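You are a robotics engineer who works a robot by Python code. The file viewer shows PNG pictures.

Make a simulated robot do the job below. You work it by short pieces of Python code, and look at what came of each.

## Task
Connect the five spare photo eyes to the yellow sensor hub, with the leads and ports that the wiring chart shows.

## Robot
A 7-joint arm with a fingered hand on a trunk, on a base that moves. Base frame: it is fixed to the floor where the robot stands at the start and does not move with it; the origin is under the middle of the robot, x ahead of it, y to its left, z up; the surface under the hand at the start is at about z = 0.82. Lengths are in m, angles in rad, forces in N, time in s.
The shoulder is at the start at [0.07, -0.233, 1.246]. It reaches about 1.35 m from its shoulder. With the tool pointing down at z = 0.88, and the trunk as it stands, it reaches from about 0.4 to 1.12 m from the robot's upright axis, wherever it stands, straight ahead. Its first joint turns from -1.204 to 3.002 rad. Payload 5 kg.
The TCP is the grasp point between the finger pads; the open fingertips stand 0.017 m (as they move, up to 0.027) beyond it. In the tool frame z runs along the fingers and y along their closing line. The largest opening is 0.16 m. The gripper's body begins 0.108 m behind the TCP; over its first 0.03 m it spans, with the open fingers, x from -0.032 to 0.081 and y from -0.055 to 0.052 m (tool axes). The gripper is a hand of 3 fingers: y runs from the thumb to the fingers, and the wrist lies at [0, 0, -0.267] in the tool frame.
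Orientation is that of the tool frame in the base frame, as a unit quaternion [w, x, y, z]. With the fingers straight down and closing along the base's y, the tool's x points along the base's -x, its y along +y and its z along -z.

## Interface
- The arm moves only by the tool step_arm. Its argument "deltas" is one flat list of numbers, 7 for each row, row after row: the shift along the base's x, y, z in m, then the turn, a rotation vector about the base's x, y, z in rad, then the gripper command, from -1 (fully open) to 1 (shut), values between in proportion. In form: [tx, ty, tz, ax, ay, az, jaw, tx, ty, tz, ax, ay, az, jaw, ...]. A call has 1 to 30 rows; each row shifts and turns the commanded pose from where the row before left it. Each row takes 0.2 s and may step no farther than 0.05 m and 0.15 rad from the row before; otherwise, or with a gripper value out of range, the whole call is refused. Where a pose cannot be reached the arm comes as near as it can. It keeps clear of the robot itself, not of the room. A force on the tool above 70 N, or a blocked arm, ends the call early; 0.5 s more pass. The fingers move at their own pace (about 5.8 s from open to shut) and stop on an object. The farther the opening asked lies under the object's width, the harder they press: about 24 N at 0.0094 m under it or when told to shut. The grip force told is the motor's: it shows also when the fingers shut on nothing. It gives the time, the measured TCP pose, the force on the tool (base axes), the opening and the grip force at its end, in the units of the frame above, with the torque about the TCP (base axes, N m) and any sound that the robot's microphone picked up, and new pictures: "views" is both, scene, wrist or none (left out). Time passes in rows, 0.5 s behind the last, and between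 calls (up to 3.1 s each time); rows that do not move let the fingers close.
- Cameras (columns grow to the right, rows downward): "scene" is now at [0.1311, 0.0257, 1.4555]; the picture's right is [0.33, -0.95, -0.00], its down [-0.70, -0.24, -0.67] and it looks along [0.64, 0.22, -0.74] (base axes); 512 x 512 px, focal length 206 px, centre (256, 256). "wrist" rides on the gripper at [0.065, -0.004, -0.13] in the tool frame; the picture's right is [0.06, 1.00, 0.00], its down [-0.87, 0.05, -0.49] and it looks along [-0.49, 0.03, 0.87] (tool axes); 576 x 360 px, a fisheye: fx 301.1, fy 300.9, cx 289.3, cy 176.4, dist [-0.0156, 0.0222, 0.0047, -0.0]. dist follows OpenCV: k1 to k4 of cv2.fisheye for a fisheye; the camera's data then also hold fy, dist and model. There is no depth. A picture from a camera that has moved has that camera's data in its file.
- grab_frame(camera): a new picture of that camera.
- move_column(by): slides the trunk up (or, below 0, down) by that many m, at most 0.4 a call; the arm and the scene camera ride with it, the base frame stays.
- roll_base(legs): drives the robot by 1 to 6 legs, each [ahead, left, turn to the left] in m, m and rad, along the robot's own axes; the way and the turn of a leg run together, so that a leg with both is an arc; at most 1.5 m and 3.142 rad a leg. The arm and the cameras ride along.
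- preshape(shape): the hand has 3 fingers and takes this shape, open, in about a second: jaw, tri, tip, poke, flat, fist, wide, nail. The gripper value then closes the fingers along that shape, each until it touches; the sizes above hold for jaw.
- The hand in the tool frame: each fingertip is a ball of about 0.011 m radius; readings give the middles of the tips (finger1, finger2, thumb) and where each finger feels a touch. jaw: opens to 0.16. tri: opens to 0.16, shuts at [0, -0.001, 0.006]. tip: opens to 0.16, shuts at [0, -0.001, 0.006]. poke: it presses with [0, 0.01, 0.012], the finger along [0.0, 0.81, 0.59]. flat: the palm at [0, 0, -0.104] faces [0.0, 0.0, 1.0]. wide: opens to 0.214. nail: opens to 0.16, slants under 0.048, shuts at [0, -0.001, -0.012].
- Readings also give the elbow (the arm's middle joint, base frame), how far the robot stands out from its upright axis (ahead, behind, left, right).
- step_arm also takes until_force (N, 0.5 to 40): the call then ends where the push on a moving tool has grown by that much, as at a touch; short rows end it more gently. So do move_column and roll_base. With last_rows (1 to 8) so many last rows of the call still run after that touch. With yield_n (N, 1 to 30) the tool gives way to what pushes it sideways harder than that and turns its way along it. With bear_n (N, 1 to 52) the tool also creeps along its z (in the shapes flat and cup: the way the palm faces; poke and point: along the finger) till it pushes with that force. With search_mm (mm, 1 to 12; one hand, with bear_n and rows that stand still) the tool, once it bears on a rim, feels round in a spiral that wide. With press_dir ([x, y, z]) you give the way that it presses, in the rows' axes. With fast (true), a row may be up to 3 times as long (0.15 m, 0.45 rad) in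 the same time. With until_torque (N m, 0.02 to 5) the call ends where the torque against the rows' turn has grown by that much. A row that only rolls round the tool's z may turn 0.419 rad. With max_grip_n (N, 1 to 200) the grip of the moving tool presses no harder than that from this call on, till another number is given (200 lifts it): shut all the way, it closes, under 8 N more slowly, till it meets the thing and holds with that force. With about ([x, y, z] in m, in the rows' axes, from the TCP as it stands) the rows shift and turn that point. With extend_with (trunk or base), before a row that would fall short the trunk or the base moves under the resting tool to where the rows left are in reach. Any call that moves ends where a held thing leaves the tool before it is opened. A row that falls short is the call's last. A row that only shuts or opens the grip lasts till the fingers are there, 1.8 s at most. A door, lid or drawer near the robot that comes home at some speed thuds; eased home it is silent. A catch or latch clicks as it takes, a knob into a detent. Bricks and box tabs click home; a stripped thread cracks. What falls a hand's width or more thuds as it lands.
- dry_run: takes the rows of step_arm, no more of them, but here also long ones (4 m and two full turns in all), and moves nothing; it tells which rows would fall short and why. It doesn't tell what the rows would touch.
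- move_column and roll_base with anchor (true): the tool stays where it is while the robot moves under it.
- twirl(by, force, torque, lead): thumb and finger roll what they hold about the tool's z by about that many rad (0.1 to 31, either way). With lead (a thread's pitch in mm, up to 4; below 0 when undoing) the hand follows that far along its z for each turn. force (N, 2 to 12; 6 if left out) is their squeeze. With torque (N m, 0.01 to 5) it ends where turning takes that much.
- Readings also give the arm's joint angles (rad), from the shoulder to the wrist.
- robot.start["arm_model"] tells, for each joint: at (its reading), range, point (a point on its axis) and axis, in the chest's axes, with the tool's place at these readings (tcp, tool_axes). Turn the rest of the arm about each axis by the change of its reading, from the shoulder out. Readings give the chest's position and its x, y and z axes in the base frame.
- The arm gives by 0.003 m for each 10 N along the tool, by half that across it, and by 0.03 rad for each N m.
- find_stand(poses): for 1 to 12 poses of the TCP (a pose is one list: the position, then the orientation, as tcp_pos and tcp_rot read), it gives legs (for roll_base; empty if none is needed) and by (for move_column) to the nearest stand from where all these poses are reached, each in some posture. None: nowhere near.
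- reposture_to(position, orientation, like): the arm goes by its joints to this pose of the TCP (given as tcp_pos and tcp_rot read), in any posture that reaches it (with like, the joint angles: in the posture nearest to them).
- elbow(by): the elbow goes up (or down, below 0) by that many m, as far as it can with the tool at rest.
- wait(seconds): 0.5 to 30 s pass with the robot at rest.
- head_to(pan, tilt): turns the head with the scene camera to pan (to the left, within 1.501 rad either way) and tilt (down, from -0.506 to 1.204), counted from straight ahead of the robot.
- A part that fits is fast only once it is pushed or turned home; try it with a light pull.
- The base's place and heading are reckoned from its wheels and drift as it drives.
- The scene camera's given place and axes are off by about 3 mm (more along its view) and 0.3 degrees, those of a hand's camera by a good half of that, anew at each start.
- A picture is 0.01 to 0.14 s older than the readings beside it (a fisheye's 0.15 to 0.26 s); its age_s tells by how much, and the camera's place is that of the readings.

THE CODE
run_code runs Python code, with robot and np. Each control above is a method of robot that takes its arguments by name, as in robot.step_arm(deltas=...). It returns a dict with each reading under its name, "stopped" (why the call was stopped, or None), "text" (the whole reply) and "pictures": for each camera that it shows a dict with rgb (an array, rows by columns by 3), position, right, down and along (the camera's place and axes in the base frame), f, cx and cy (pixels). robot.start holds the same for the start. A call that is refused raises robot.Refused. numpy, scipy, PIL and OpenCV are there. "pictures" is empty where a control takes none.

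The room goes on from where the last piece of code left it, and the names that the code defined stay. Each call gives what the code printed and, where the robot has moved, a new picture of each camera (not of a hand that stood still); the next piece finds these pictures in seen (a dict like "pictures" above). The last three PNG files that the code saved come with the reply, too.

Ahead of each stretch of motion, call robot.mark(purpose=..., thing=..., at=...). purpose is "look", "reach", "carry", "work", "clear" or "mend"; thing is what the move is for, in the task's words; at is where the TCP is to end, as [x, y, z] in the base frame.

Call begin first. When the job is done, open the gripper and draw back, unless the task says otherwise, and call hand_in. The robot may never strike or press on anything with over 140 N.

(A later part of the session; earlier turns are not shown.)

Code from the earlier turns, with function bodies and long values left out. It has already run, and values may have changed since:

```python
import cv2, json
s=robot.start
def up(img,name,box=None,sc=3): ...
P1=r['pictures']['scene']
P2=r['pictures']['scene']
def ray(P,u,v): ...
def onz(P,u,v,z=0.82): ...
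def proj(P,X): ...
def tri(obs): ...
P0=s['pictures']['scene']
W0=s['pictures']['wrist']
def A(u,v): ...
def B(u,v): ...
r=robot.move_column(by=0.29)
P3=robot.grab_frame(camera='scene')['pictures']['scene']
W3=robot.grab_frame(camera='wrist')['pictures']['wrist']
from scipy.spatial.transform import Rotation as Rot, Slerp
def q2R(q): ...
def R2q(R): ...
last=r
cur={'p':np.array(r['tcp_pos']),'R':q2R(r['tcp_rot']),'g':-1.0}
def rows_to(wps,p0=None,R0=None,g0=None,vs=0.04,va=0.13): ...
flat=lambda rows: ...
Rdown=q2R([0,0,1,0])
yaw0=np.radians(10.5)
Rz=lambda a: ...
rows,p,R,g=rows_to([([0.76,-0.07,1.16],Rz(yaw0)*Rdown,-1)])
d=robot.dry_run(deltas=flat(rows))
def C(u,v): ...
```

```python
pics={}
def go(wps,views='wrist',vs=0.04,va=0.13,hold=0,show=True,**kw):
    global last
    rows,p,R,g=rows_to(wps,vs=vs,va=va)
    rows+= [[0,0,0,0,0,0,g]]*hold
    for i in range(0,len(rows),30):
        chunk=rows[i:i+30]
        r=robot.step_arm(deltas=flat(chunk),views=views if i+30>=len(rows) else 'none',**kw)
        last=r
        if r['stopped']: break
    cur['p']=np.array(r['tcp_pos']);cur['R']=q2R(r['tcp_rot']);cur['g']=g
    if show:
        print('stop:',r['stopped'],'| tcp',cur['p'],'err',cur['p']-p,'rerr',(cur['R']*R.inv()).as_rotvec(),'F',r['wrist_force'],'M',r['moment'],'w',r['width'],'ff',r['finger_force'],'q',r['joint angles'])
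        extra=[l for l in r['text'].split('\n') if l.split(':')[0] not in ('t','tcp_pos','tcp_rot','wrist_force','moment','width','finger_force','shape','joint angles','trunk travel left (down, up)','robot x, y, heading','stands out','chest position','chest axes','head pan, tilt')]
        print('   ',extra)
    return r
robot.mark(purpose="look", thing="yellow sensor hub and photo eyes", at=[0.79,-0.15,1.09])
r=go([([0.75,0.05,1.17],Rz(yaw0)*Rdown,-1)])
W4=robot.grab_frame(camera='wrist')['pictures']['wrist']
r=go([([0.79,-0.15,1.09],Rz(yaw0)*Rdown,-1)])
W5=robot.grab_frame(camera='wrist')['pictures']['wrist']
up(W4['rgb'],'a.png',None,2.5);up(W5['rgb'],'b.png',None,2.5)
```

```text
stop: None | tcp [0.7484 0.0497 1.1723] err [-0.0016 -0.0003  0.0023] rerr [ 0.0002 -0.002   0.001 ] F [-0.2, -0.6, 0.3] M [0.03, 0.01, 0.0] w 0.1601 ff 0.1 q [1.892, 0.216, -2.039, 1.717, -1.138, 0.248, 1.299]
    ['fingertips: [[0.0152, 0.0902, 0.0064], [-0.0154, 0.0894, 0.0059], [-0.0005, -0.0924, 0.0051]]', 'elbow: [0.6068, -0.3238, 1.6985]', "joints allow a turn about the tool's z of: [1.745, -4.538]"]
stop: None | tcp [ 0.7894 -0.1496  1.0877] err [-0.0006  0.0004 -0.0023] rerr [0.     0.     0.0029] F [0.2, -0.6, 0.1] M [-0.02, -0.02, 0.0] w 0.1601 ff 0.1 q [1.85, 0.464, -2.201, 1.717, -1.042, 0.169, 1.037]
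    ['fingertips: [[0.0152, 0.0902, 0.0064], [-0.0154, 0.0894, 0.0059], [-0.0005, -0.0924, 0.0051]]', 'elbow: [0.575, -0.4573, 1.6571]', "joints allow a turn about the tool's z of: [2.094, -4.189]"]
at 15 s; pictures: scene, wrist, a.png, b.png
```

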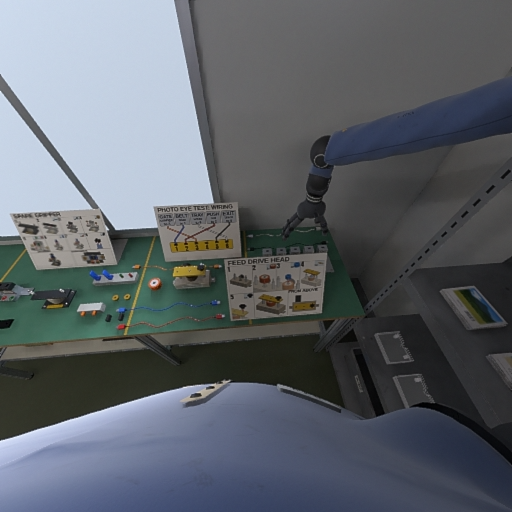

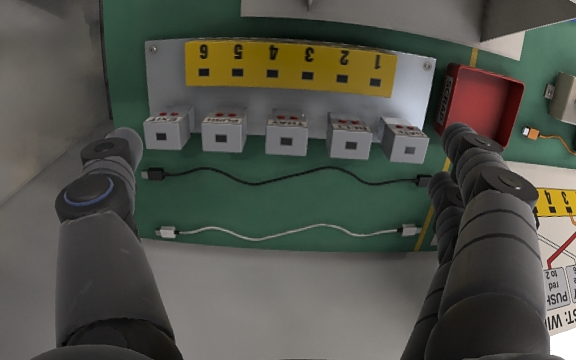

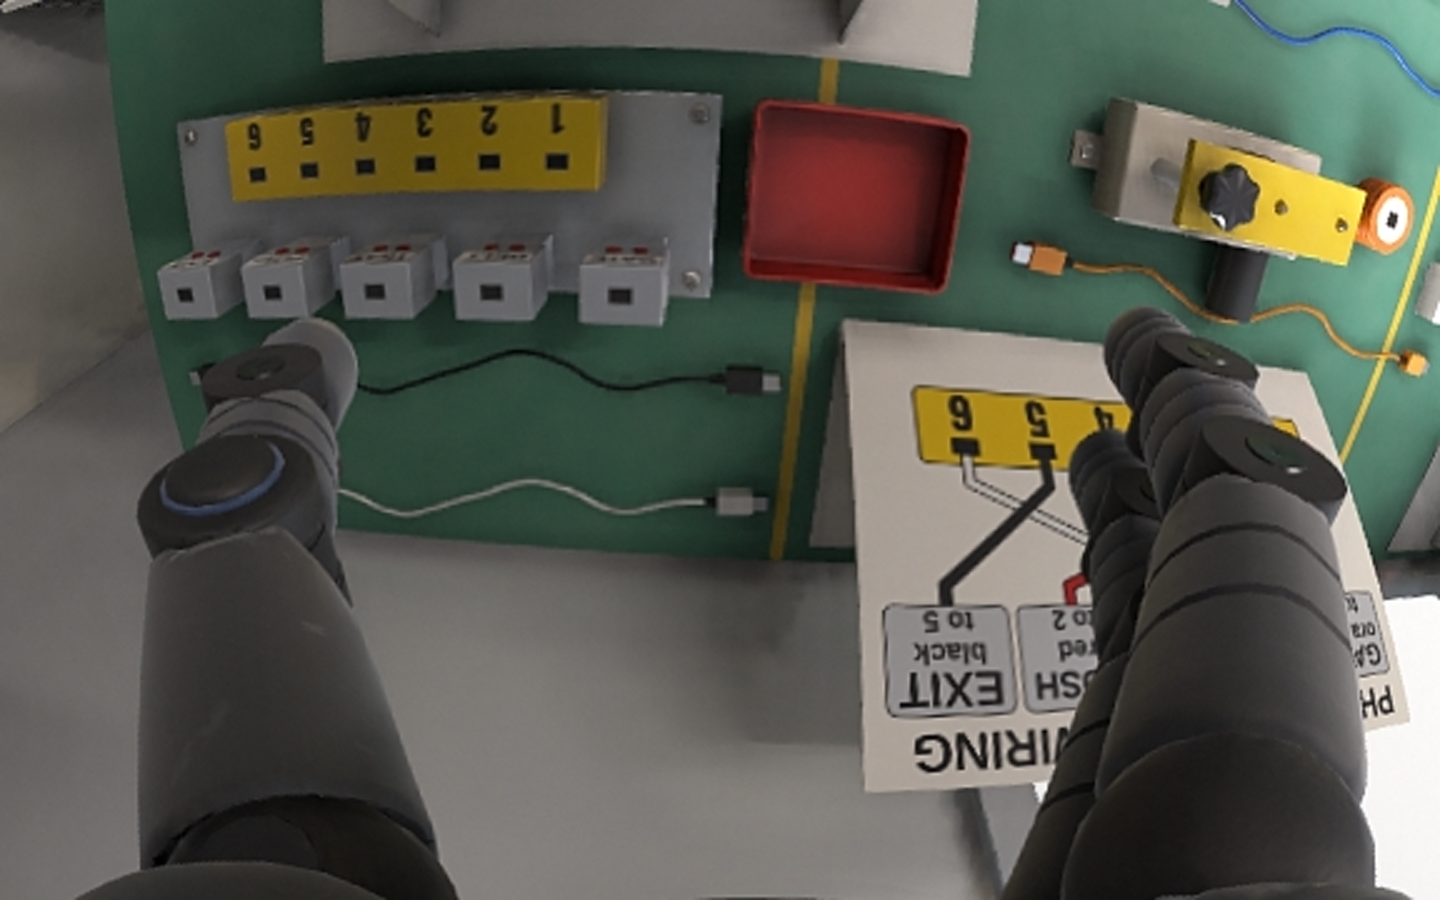

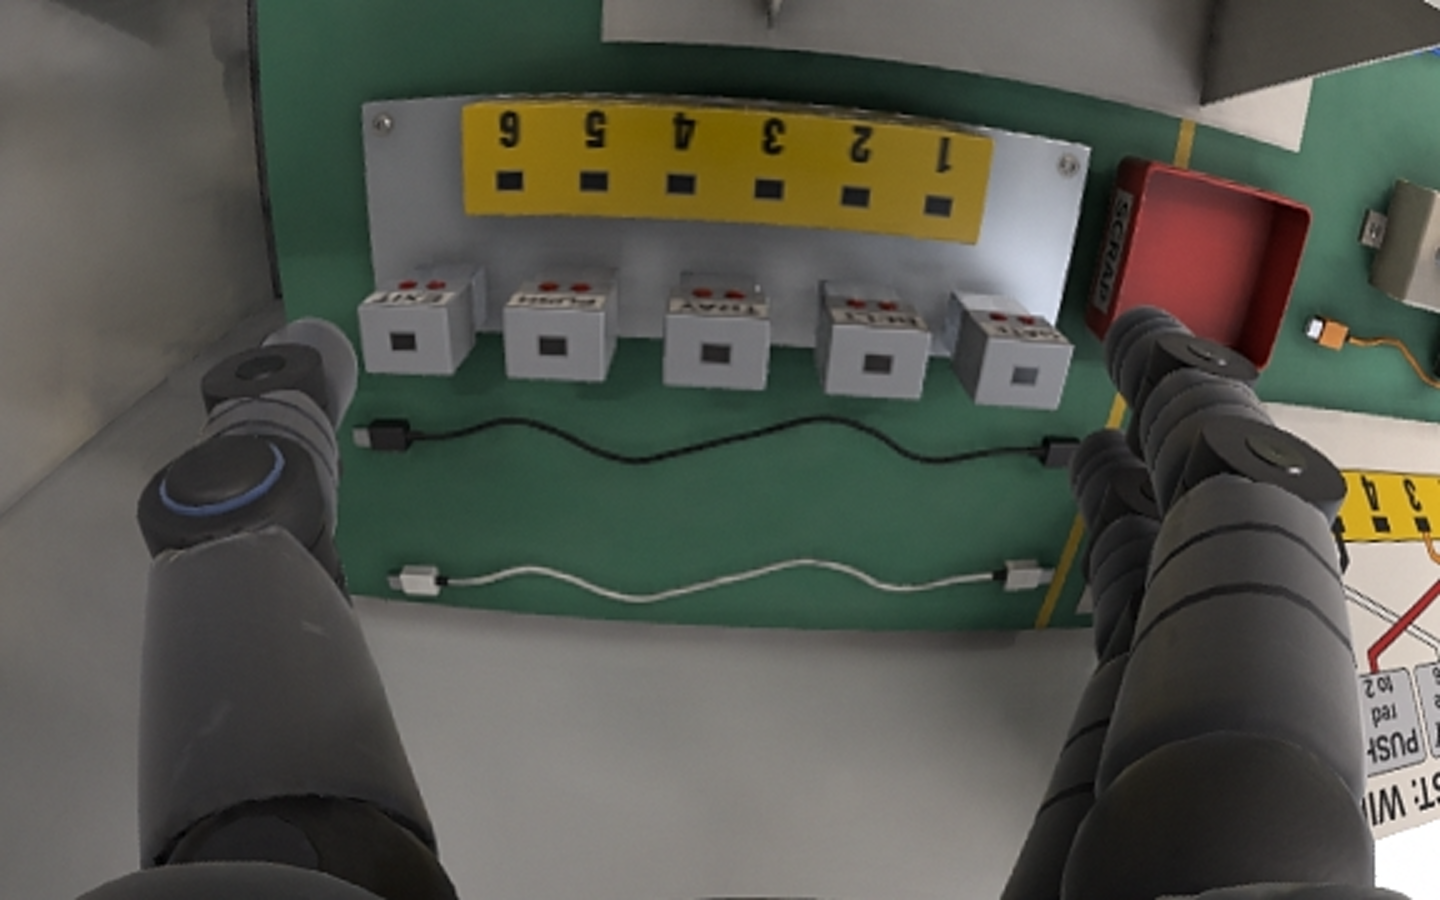

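```python
def darkc(P,u,v,rx=9,ry=7,ch=0):
    img=P['rgb'][:,:,ch].astype(float)
    sc=8
    x0,y0=int(round(u))-rx,int(round(v))-ry
    pa=cv2.resize(img[y0:y0+2*ry+1,x0:x0+2*rx+1],None,fx=sc,fy=sc,interpolation=cv2.INTER_CUBIC)
    bg=np.median(np.r_[pa[0],pa[-1],pa[:,0],pa[:,-1]]); c=np.median(pa[ry*sc-8:ry*sc+16,rx*sc-8:rx*sc+16])
    m=(pa<(bg+c)/2).astype(np.uint8)
    n,lab=cv2.connectedComponents(m); l=lab[ry*sc+4,rx*sc+4]
    ys,xs=np.nonzero(lab==l)
    U=x0+(xs+0.5)/sc-0.5;V=y0+(ys+0.5)/sc-0.5
    return U.mean(),V.mean(),U,V
o4=dict(h1=(557,161),h2=(489,161),h3=(425,163),h4=(365,166),h5=(309,170),h6=(257,174),GATE=(620,296),BELT=(491,292),TRAY=(374,291),PUSH=(272,292),EXIT=(184,295))
o5=dict(h1=(937,205),h2=(855,196),h3=(769,189),h4=(681,184),h5=(594,181),h6=(509,180),GATE=(1024,375),BELT=(877,364),TRAY=(715,353),PUSH=(552,345),EXIT=(402,341))
port={};obs={}
for k in o4:
    a=darkc(W4,*B(*o4[k]));b=darkc(W5,*B(*o5[k]))
    obs[k]=[(W4,a[0],a[1]),(W5,b[0],b[1])]
    X,e=tri(obs[k]);port[k]=X
    pts=np.array([onz(W5,u,v,X[2]) for u,v in zip(b[2][::7],b[3][::7])])
    ev=np.linalg.eigvalsh(np.cov(pts[:,:2].T))
    print(k,X,e,np.sqrt(ev*12))
d=port['h1']-port['h6'];print(np.degrees(np.arctan2(-d[0],d[1])),np.linalg.norm(d)/5)
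d=port['GATE']-port['EXIT'];print(np.degrees(np.arctan2(-d[0],d[1])),np.linalg.norm(d)/4)
for n,(a,b) in dict(whL=((734,502),(1023,575)),orR=((1048,260),(1333,335)),plateFL=((722,94),(1090,146)),plateFR=((177,121),(363,102)),footL=((970,76),(1300,151)),footR=((324,62),(602,41)),ylineback=((777,559),(1040,628)),trayFR=((760,101),(1152,162)),trayFL=((970,128),(1310,210))).items():
    print(n,tri([(W4,*B(*a)),(W5,*B(*b))]))
up(W5['rgb'],'a.png',(130,30,300,190),8);up(W5['rgb'],'b.png',(280,30,450,190),8);up(W0['rgb'],'c.png',(155,25,255,115),12)
```

```text
h1 [ 0.769  -0.0481  0.8578] [0.0005, 0.0005] [0.0095 0.0134]
h2 [ 0.7768 -0.0895  0.8581] [0.0004, 0.0004] [0.0095 0.0133]
h3 [ 0.7845 -0.1308  0.8584] [0.0005, 0.0005] [0.0093 0.0134]
h4 [ 0.7922 -0.1721  0.8584] [0.0004, 0.0004] [0.0094 0.0133]
h5 [ 0.8    -0.2134  0.8586] [0.0004, 0.0004] [0.0095 0.0133]
h6 [ 0.8078 -0.2548  0.8586] [0.0003, 0.0003] [0.0094 0.0133]
GATE [0.8289 0.0091 0.9017] [0.0006, 0.0006] [0.0091 0.0133]
BELT [ 0.8425 -0.0649  0.9026] [0.0006, 0.0006] [0.0092 0.013 ]
TRAY [ 0.8563 -0.1386  0.9027] [0.0005, 0.0005] [0.0092 0.013 ]
PUSH [ 0.87   -0.2123  0.9033] [0.0004, 0.0004] [0.0091 0.013 ]
EXIT [ 0.884  -0.2861  0.9029] [0.0003, 0.0003] [0.0089 0.0132]
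10.630884142865394 0.042069228025101726
10.57014578704291 0.07507434399315431
whL (array([0.9937, 0.1187, 0.8301]), [0.0013, 0.0013])
orR (array([0.7524, 0.2798, 0.8284]), [0.0008, 0.0008])
plateFL (array([0.7108, 0.0383, 0.8225]), [0.0004, 0.0004])
plateFR (array([ 0.7844, -0.3552,  0.8252]), [0.0001, 0.0001])
footL (array([0.6529, 0.1859, 0.8221]), [0.0007, 0.0007])
footR (array([ 0.7326, -0.2294,  0.8238]), [0.0, 0.0])
ylineback (array([1.0484, 0.1693, 0.8182]), [0.001, 0.001])
trayFR (array([0.7069, 0.06  , 0.8558]), [0.0011, 0.0011])
trayFL (array([0.6861, 0.1876, 0.8489]), [0.0002, 0.0002])
at 15 s; pictures: a.png, b.png, c.png
```

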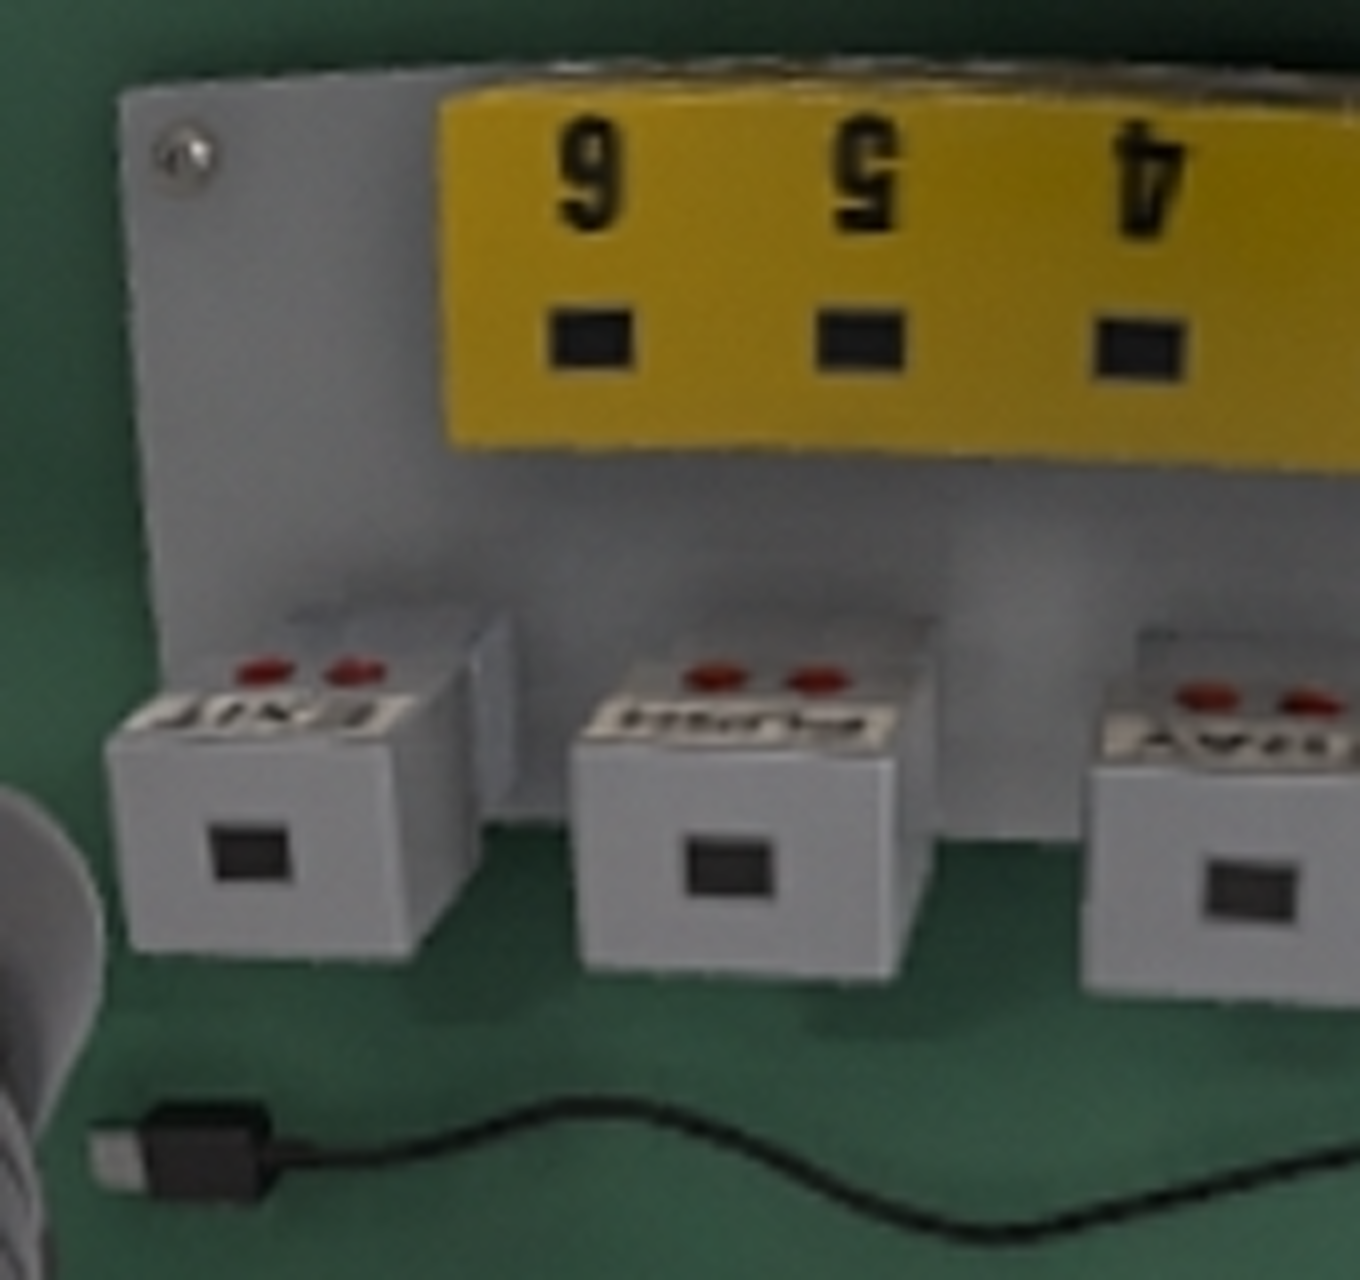

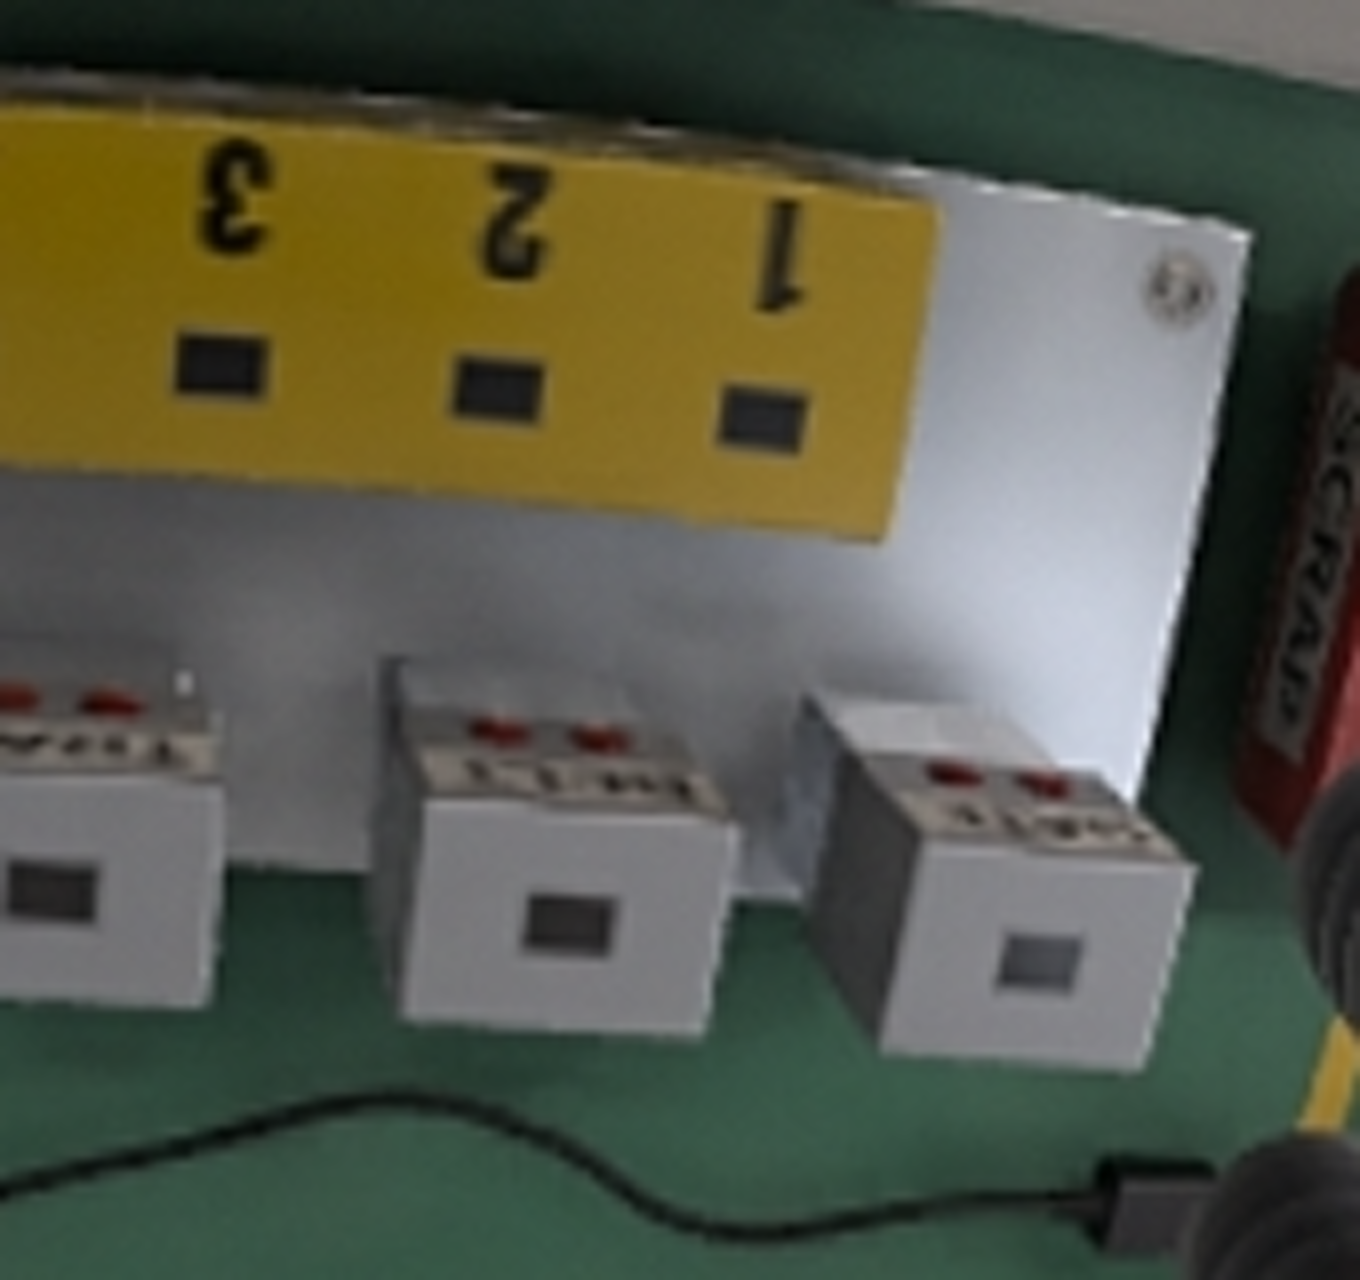

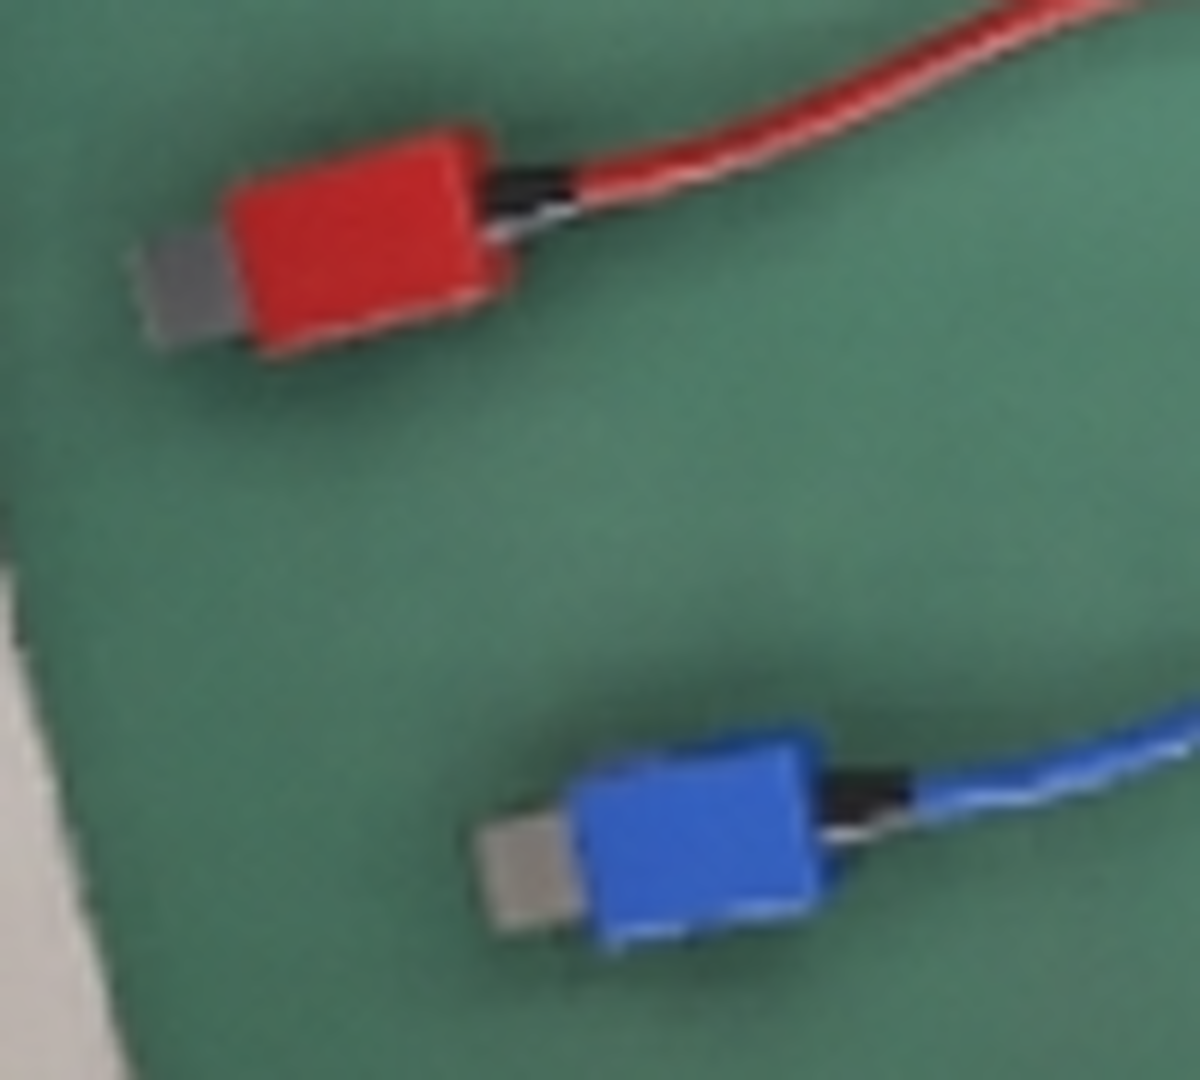

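```python
yaw0=np.radians(10.6)
RB=Rz(yaw0)
def b2w(d,l,z): return RB.apply([d,l,z])
def w2b(X): return RB.inv().apply(X)
for k in port: print(k,w2b(port[k]))
robot.mark(purpose="reach", thing="plug of the first lead", at=[0.79,-0.15,1.09])
r=robot.preshape(shape='tip');print(r['text'])
P6=robot.grab_frame(camera='scene')['pictures']['scene']
up(P6['rgb'],'a.png',(220,110,512,400),4)
```

```text
h1 [ 0.747  -0.1887  0.8578]
h2 [ 0.747  -0.2308  0.8581]
h3 [ 0.747  -0.2729  0.8584]
h4 [ 0.747  -0.3149  0.8584]
h5 [ 0.7471 -0.3569  0.8586]
h6 [ 0.7472 -0.399   0.8586]
GATE [ 0.8164 -0.1436  0.9017]
BELT [ 0.8161 -0.2188  0.9026]
TRAY [ 0.8162 -0.2937  0.9027]
PUSH [ 0.8161 -0.3687  0.9033]
EXIT [ 0.8163 -0.4438  0.9029]
t: 15.7
tcp_pos: [0.7904, -0.1491, 1.0883]
tcp_rot: [0.001, -0.092, 0.996, 0.0]
wrist_force: [-0.2, -0.3, 0.0]
moment: [0.0, 0.0, -0.02]
width: 0.1601
finger_force: 0.1
shape: tip
fingertips: [[0.0152, 0.0902, 0.0064], [-0.0154, 0.0894, 0.0059], [-0.0005, -0.0924, 0.0051]]
joint angles: [1.85, 0.464, -2.201, 1.717, -1.042, 0.169, 1.037]
elbow: [0.575, -0.4573, 1.6571]
trunk travel left (down, up): [-0.926, 0.014]
robot x, y, heading: [0.0013, -0.0019, 0.0]
stands out: [0.844, 0.28, 0.28, 0.56]
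chest position: [0.0075, -0.0063, 1.5366]
chest axes: [[1.0, 0.0, -0.0051], [0.0, 1.0, 0.0032], [0.0051, -0.0032, 1.0]]
head pan, tilt: [0.098, 0.899]
at 16 s; pictures: scene, wrist, a.png
```

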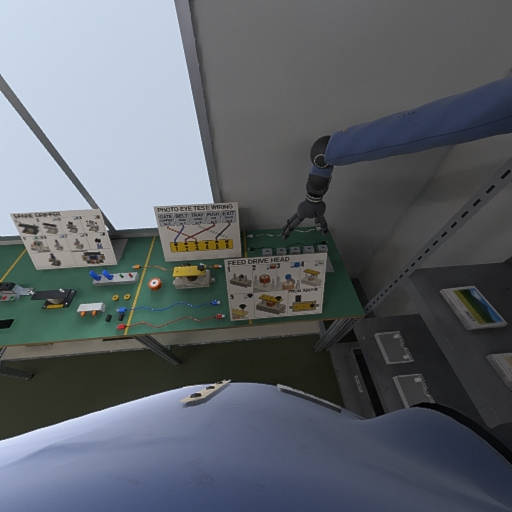

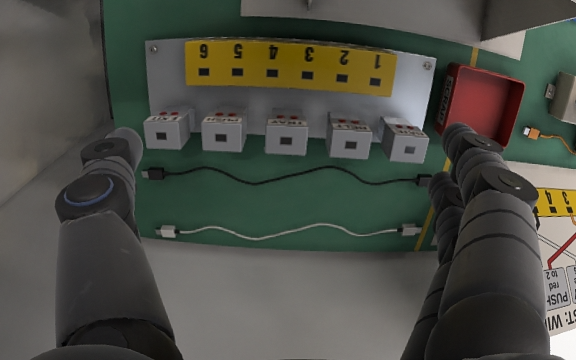

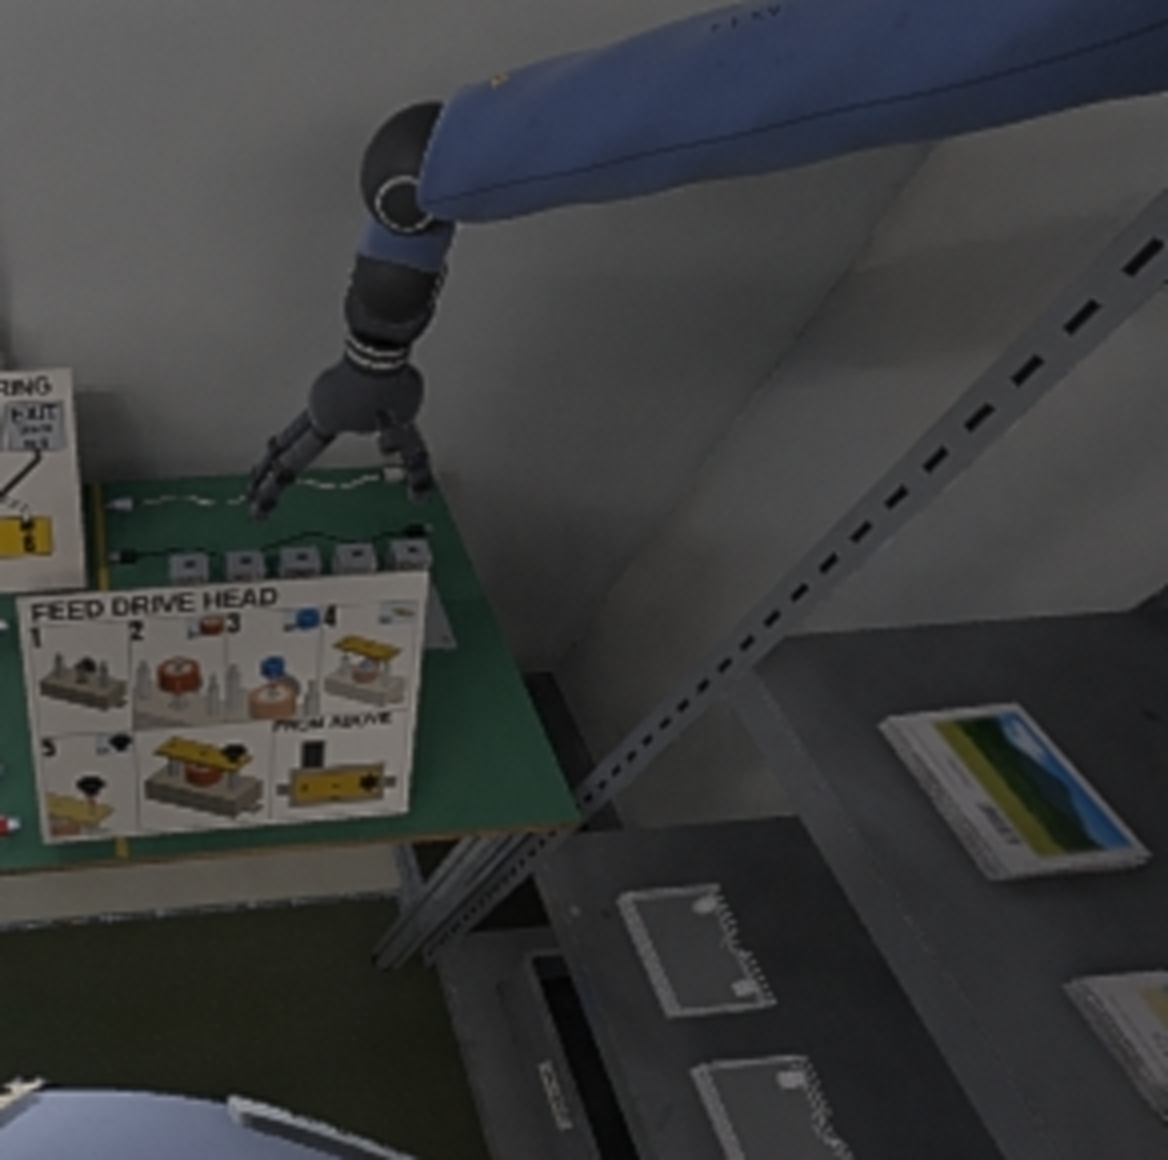

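```python
def D(u,v): return (220+u/4-0.375,110+v/4-0.375)
print('post foot',onz(P6,*D(430,958),0), w2b(onz(P6,*D(430,958),0)))
o,d=ray(P2,*B(425,112))
for t in np.arange(0.6,1.0,0.05): print(o+t*d)
o,d=ray(P6,*D(1140,252)); print([o+t*d for t in (0.65,0.7,0.75,0.8,0.85)])
print('shelf corner',tri([(P6,*D(748,665)),(P2,*B(530,577))]))
print('calendar',tri([(P6,*D(880,718)),(P2,*B(583,577))]))
print('room corner',w2b(onz(P6,*D(552,673),0.08)), w2b(onz(P6,*D(552,673),0.0)))
# wall base near the door in P1
print('wall',w2b(onz(P1,*B(385,565),0.0)))
print('window frame corner',tri([(P3,*C(545,0)),(P1,*B(1215,275))]))
print('switch', [w2b(ray(P1,*B(527,394))[0]+t*ray(P1,*B(527,394))[1]) for t in (2.2,2.3,2.4,2.5)])
X,e=tri([(P0,*A(505,200)),(P1,*B(733,575))]);print(w2b(X),e)
up(P6['rgb'],'a.png',(0,100,300,350),5)
```

```text
post foot [ 0.6157 -0.5108  0.    ] [ 0.5112 -0.6153  0.    ]
[ 0.5514 -0.4584  1.5865]
[ 0.5887 -0.4904  1.5958]
[ 0.626  -0.5224  1.6051]
[ 0.6633 -0.5544  1.6144]
[ 0.7006 -0.5864  1.6237]
[ 0.7379 -0.6184  1.633 ]
[ 0.7751 -0.6504  1.6423]
[ 0.8124 -0.6824  1.6516]
[array([ 0.5557, -0.443 ,  1.5238]), array([ 0.5881, -0.4773,  1.5071]), array([ 0.6205, -0.5115,  1.4905]), array([ 0.653 , -0.5457,  1.4738]), array([ 0.6854, -0.5799,  1.4572])]
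shelf corner (array([ 0.5267, -0.4557,  1.183 ]), [0.018, 0.018])
calendar (array([ 0.5222, -0.5693,  1.1386]), [0.005, 0.005])
room corner [ 1.0865 -1.0643  0.08  ] [ 1.1325 -1.1145  0.    ]
wall [0.974  3.3853 0.    ]
window frame corner (array([0.5517, 0.1767, 1.4765]), [0.0175, 0.0175])
switch [array([1.2618, 1.902 , 1.1421]), array([1.3139, 1.986 , 1.127 ]), array([1.366 , 2.07  , 1.1119]), array([1.4181, 2.1541, 1.0967])]
[0.8228 0.5598 1.0333] [0.0015, 0.0015]
at 16 s; pictures: a.png
```

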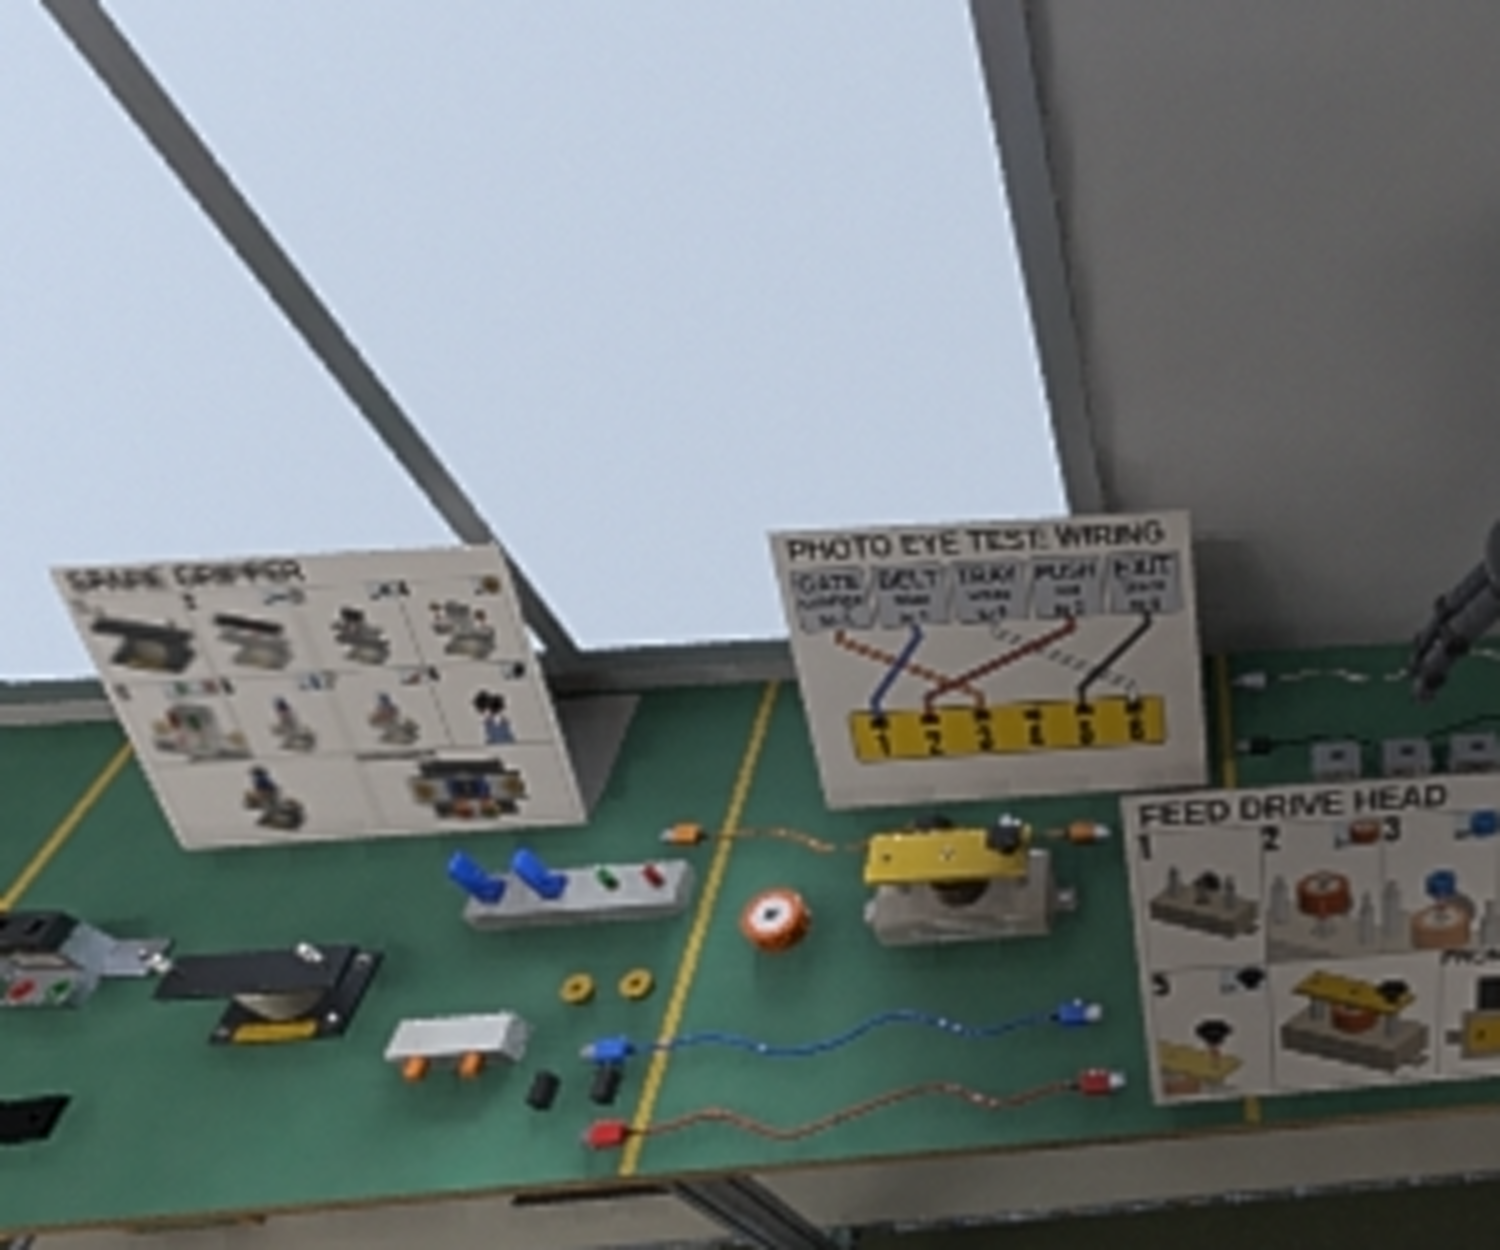

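```python
robot.mark(purpose="look", thing="gap between the elbow and the rack", at=[0.79,-0.15,1.09])
r=robot.head_to(pan=-0.6,tilt=0.45)
P7=robot.grab_frame(camera='scene')['pictures']['scene']
up(P7['rgb'],'a.png',None,2.5)
print(P7['position'],P2['position'],proj(P7,r['elbow']))
```

```text
[ 0.135  -0.0577  1.7782] [ 0.104  -0.0746  1.4748] [[284.8106 202.3139]]
at 17 s; pictures: scene, wrist, a.png
```

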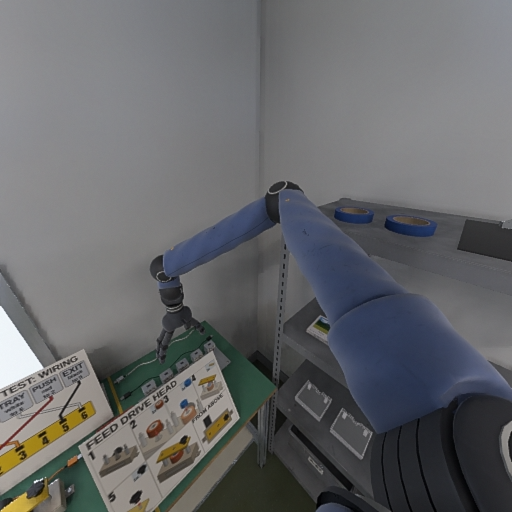

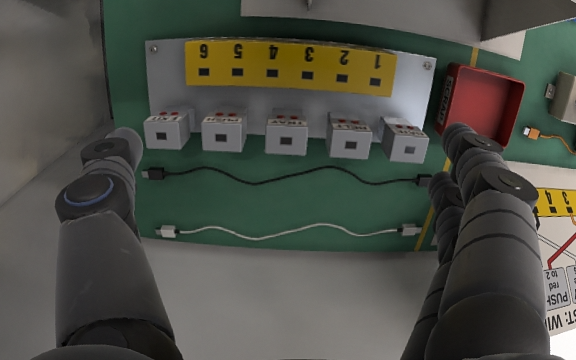

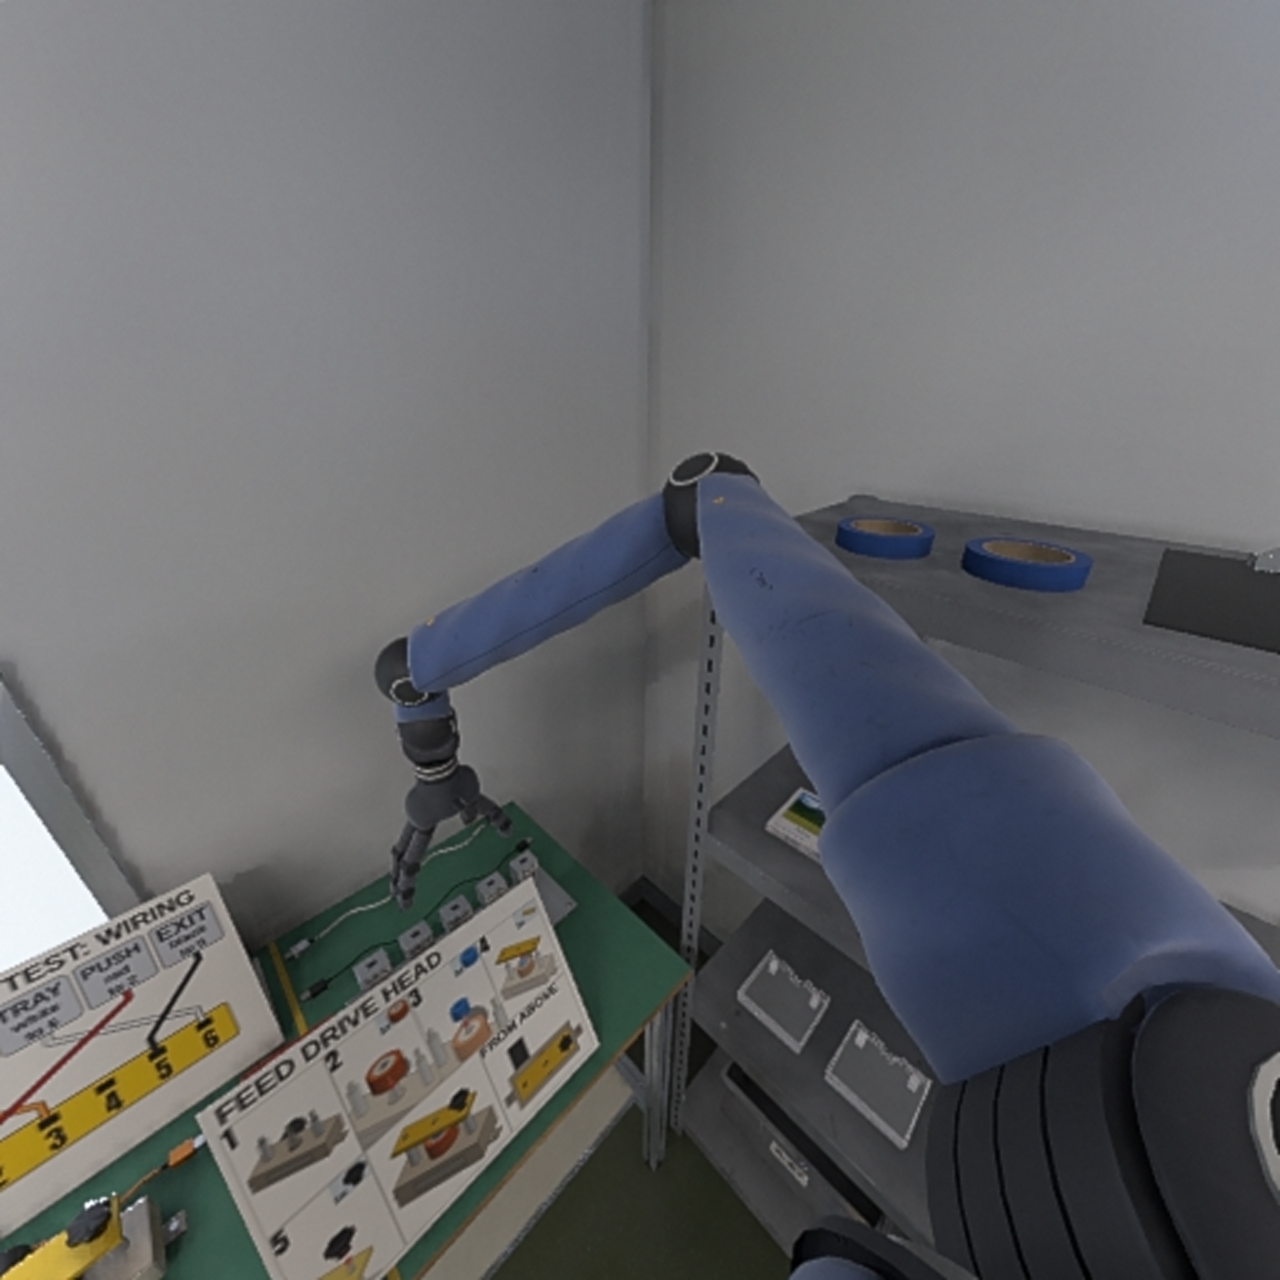

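```python
for n,o in dict(shelfc=[(P7,*B(708,813)),(P2,*B(515,590))],cal=[(P7,*B(767,825)),(P2,*B(583,577))],cal2=[(P7,*B(801,787)),(P2,*B(613,548))],tape1=[(P7,*B(886,528)),(P2,*B(635,100))],tape2=[(P7,*B(1028,553)),(P2,*B(795,82))],corner=[(P7,*B(643,876)),(P6,*D(552,673))]).items():
    X,e=tri(o);print(n,X,w2b(X),e)
for z in (1.13,1.15): X=onz(P7,*B(708,813),z);print(X,w2b(X))
o,d=ray(P7,*B(648,400));o2,d2=ray(P2,*B(350,200));o,d,o2,d2=map(w2b,(o,d,o2,d2))
print(o,d/d[0],o2,d2/d2[0])
print(w2b(onz(P7,*B(643,876),0.08)),w2b(onz(P7,*B(862,497),1.6)))
print('skirting',w2b(onz(P2,*B(480,905),0.05)))
```

```text
shelfc [ 0.6342 -0.547   1.0959] [ 0.5228 -0.6543  1.0959] [0.0018, 0.0018]
cal [ 0.5337 -0.5864  1.1292] [ 0.4167 -0.6746  1.1292] [0.0026, 0.0026]
cal2 [ 0.5717 -0.7166  1.116 ] [ 0.4301 -0.8095  1.116 ] [0.0013, 0.0013]
tape1 [ 0.4859 -0.6613  1.6224] [ 0.356  -0.7394  1.6224] [0.002, 0.002]
tape2 [ 0.3395 -0.6894  1.622 ] [ 0.2069 -0.7401  1.622 ] [0.0006, 0.0006]
corner [ 1.2676 -0.8461  0.0807] [ 1.0904 -1.0649  0.0807] [0.0037, 0.0037]
[ 0.6102 -0.5211  1.13  ] [ 0.5039 -0.6244  1.13  ]
[ 0.5955 -0.5068  1.15  ] [ 0.4921 -0.6077  1.15  ]
[ 0.1221 -0.0815  1.7782] [ 1.     -1.0248 -0.0292] [ 0.0885 -0.0925  1.4748] [ 1.     -0.9828  0.1343]
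[ 1.0951 -1.0662  0.08  ] [ 0.5111 -1.0357  1.6   ]
skirting [ 0.7883 -0.634   0.05  ]
at 17 s; pictures: none, as the robot has not moved
```

```python
am=s['arm_model'];AT=np.array(am['at']);PT=np.array(am['point']);AX=np.array(am['axis']);AX/=np.linalg.norm(AX,axis=1)[:,None];RG=np.array(am['range'])
T0=np.array(am['tcp']);TA=np.array(am['tool_axes']).T
def fk(q,ch):
    cp,cR=ch
    R=cR.copy();t=cp.copy();pts=[];axs=[]
    for i in range(7):
        pts.append(R@PT[i]+t);axs.append(R@AX[i])
        Ri=Rot.from_rotvec(AX[i]*(q[i]-AT[i])).as_matrix()
        t=R@(PT[i]-Ri@PT[i])+t;R=R@Ri
    return R@T0+t,R@TA,np.array(pts),np.array(axs)
def chest(r): return np.array(r['chest position']),np.array(r['chest axes']).T
def ik(q,p,R,ch,n=30):
    q=np.array(q,float)
    for i in range(n):
        t,Rm,pts,axs=fk(q,ch)
        e=np.r_[p-t,Rot.from_matrix(R.as_matrix()@Rm.T).as_rotvec()]
        if np.linalg.norm(e)<1e-4:break
        J=np.r_[np.cross(axs,t-pts).T,axs.T]
        dq=J.T@np.linalg.solve(J@J.T+1e-4*np.eye(6),e)
        lim=((q+dq>RG[:,1])|(q+dq<RG[:,0]))
        if lim.any():
            J2=J.copy();J2[:,lim]=0;dq=J2.T@np.linalg.solve(J2@J2.T+1e-4*np.eye(6),e)
        q=np.clip(q+dq*min(1,0.2/np.abs(dq).max()),RG[:,0],RG[:,1])
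    return q,np.linalg.norm(e)
def sim(q,ch,wps,p0=None,R0=None):
    t,Rm,_,_=fk(q,ch);p=t if p0 is None else p0;R=Rot.from_matrix(Rm) if R0 is None else R0
    rows,_,_,_=rows_to(wps,p,R,0);out=[]
    for r_ in rows:
        p=p+r_[:3];R=Rot.from_rotvec(r_[3:6])*R
        q,e=ik(q,p,R,ch);out.append((q,e))
    return out
ch=chest(r);print(fk(r['joint angles'],ch)[0],r['tcp_pos'],fk(r['joint angles'],ch)[2][3],r['elbow'])
o=sim([1.953,-0.188,-1.553,1.71,-1.459,0.361,1.922],ch,[([0.75,0.05,1.17],Rz(yaw0)*Rdown,-1),([0.79,-0.15,1.09],Rz(yaw0)*Rdown,-1)])
print(o[10],o[-1],fk(o[-1][0],ch)[2][3])
# plug geometry
def E(u,v): return (155+u/12-0.458,25+v/12-0.458)
for z in (0.835,):
    c=[w2b(onz(W0,*E(*p),z)) for p in [(565,785),(803,738),(828,908),(600,950)]];print(np.array(c))
    c=[w2b(onz(W0,*E(*p),z)) for p in [(218,190),(450,132),(490,298),(262,355)]];print(np.array(c))
print(np.array([w2b(onz(W0,*E(*p),0.832)) for p in [(473,826),(563,808),(588,918),(495,935)]]))
for n,p in dict(blkRtip=(354,436),blkRback=(410,434),whRtip=(388,581),whRback=(438,581),whLback=(1005,575),whLtip=(1053,577),blkLback=(1045,451),gus1=(1203,103),gus2=(773,27),edge=(283,300),edge2=(258,0)).items(): print(n,w2b(onz(W5,*B(*p),0.828)))
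```

```text
[ 0.7868 -0.1508  1.0926] [0.7905, -0.1491, 1.0883] [ 0.5743 -0.464   1.6558] [0.575, -0.4573, 1.6571]
(array([ 1.771 ,  0.2488, -1.8741,  1.6725, -1.3025,  0.1661,  1.2316]), np.float64(2.6591808799973018e-06)) (array([ 1.7209,  0.5192, -1.9943,  1.6804, -1.2132,  0.0899,  0.9651]), np.float64(2.2371803807728307e-06)) [ 0.5735 -0.4885  1.5951]
[[0.5685 0.1245 0.835 ]
 [0.568  0.1505 0.835 ]
 [0.5862 0.1496 0.835 ]
 [0.5866 0.1244 0.835 ]]
[[0.4995 0.1005 0.835 ]
 [0.4992 0.126  0.835 ]
 [0.5169 0.127  0.835 ]
 [0.5174 0.1017 0.835 ]]
[[0.5716 0.1126 0.832 ]
 [0.5714 0.1228 0.832 ]
 [0.5837 0.1229 0.832 ]
 [0.5837 0.1123 0.832 ]]
blkRtip [ 0.9143 -0.5236  0.828 ]
blkRback [ 0.9103 -0.4821  0.828 ]
whRtip [ 1.0356 -0.5223  0.828 ]
whRback [ 1.0303 -0.4811  0.828 ]
whLback [ 0.9987 -0.0794  0.828 ]
whLtip [ 1.0005 -0.0397  0.828 ]
blkLback [ 0.8971 -0.0792  0.828 ]
gus1 [ 0.6647 -0.0258  0.828 ]
gus2 [ 0.6668 -0.275   0.828 ]
edge [ 0.8212 -0.5597  0.828 ]
edge2 [ 0.6402 -0.5587  0.828 ]
at 17 s; pictures: none, as the robot has not moved
```

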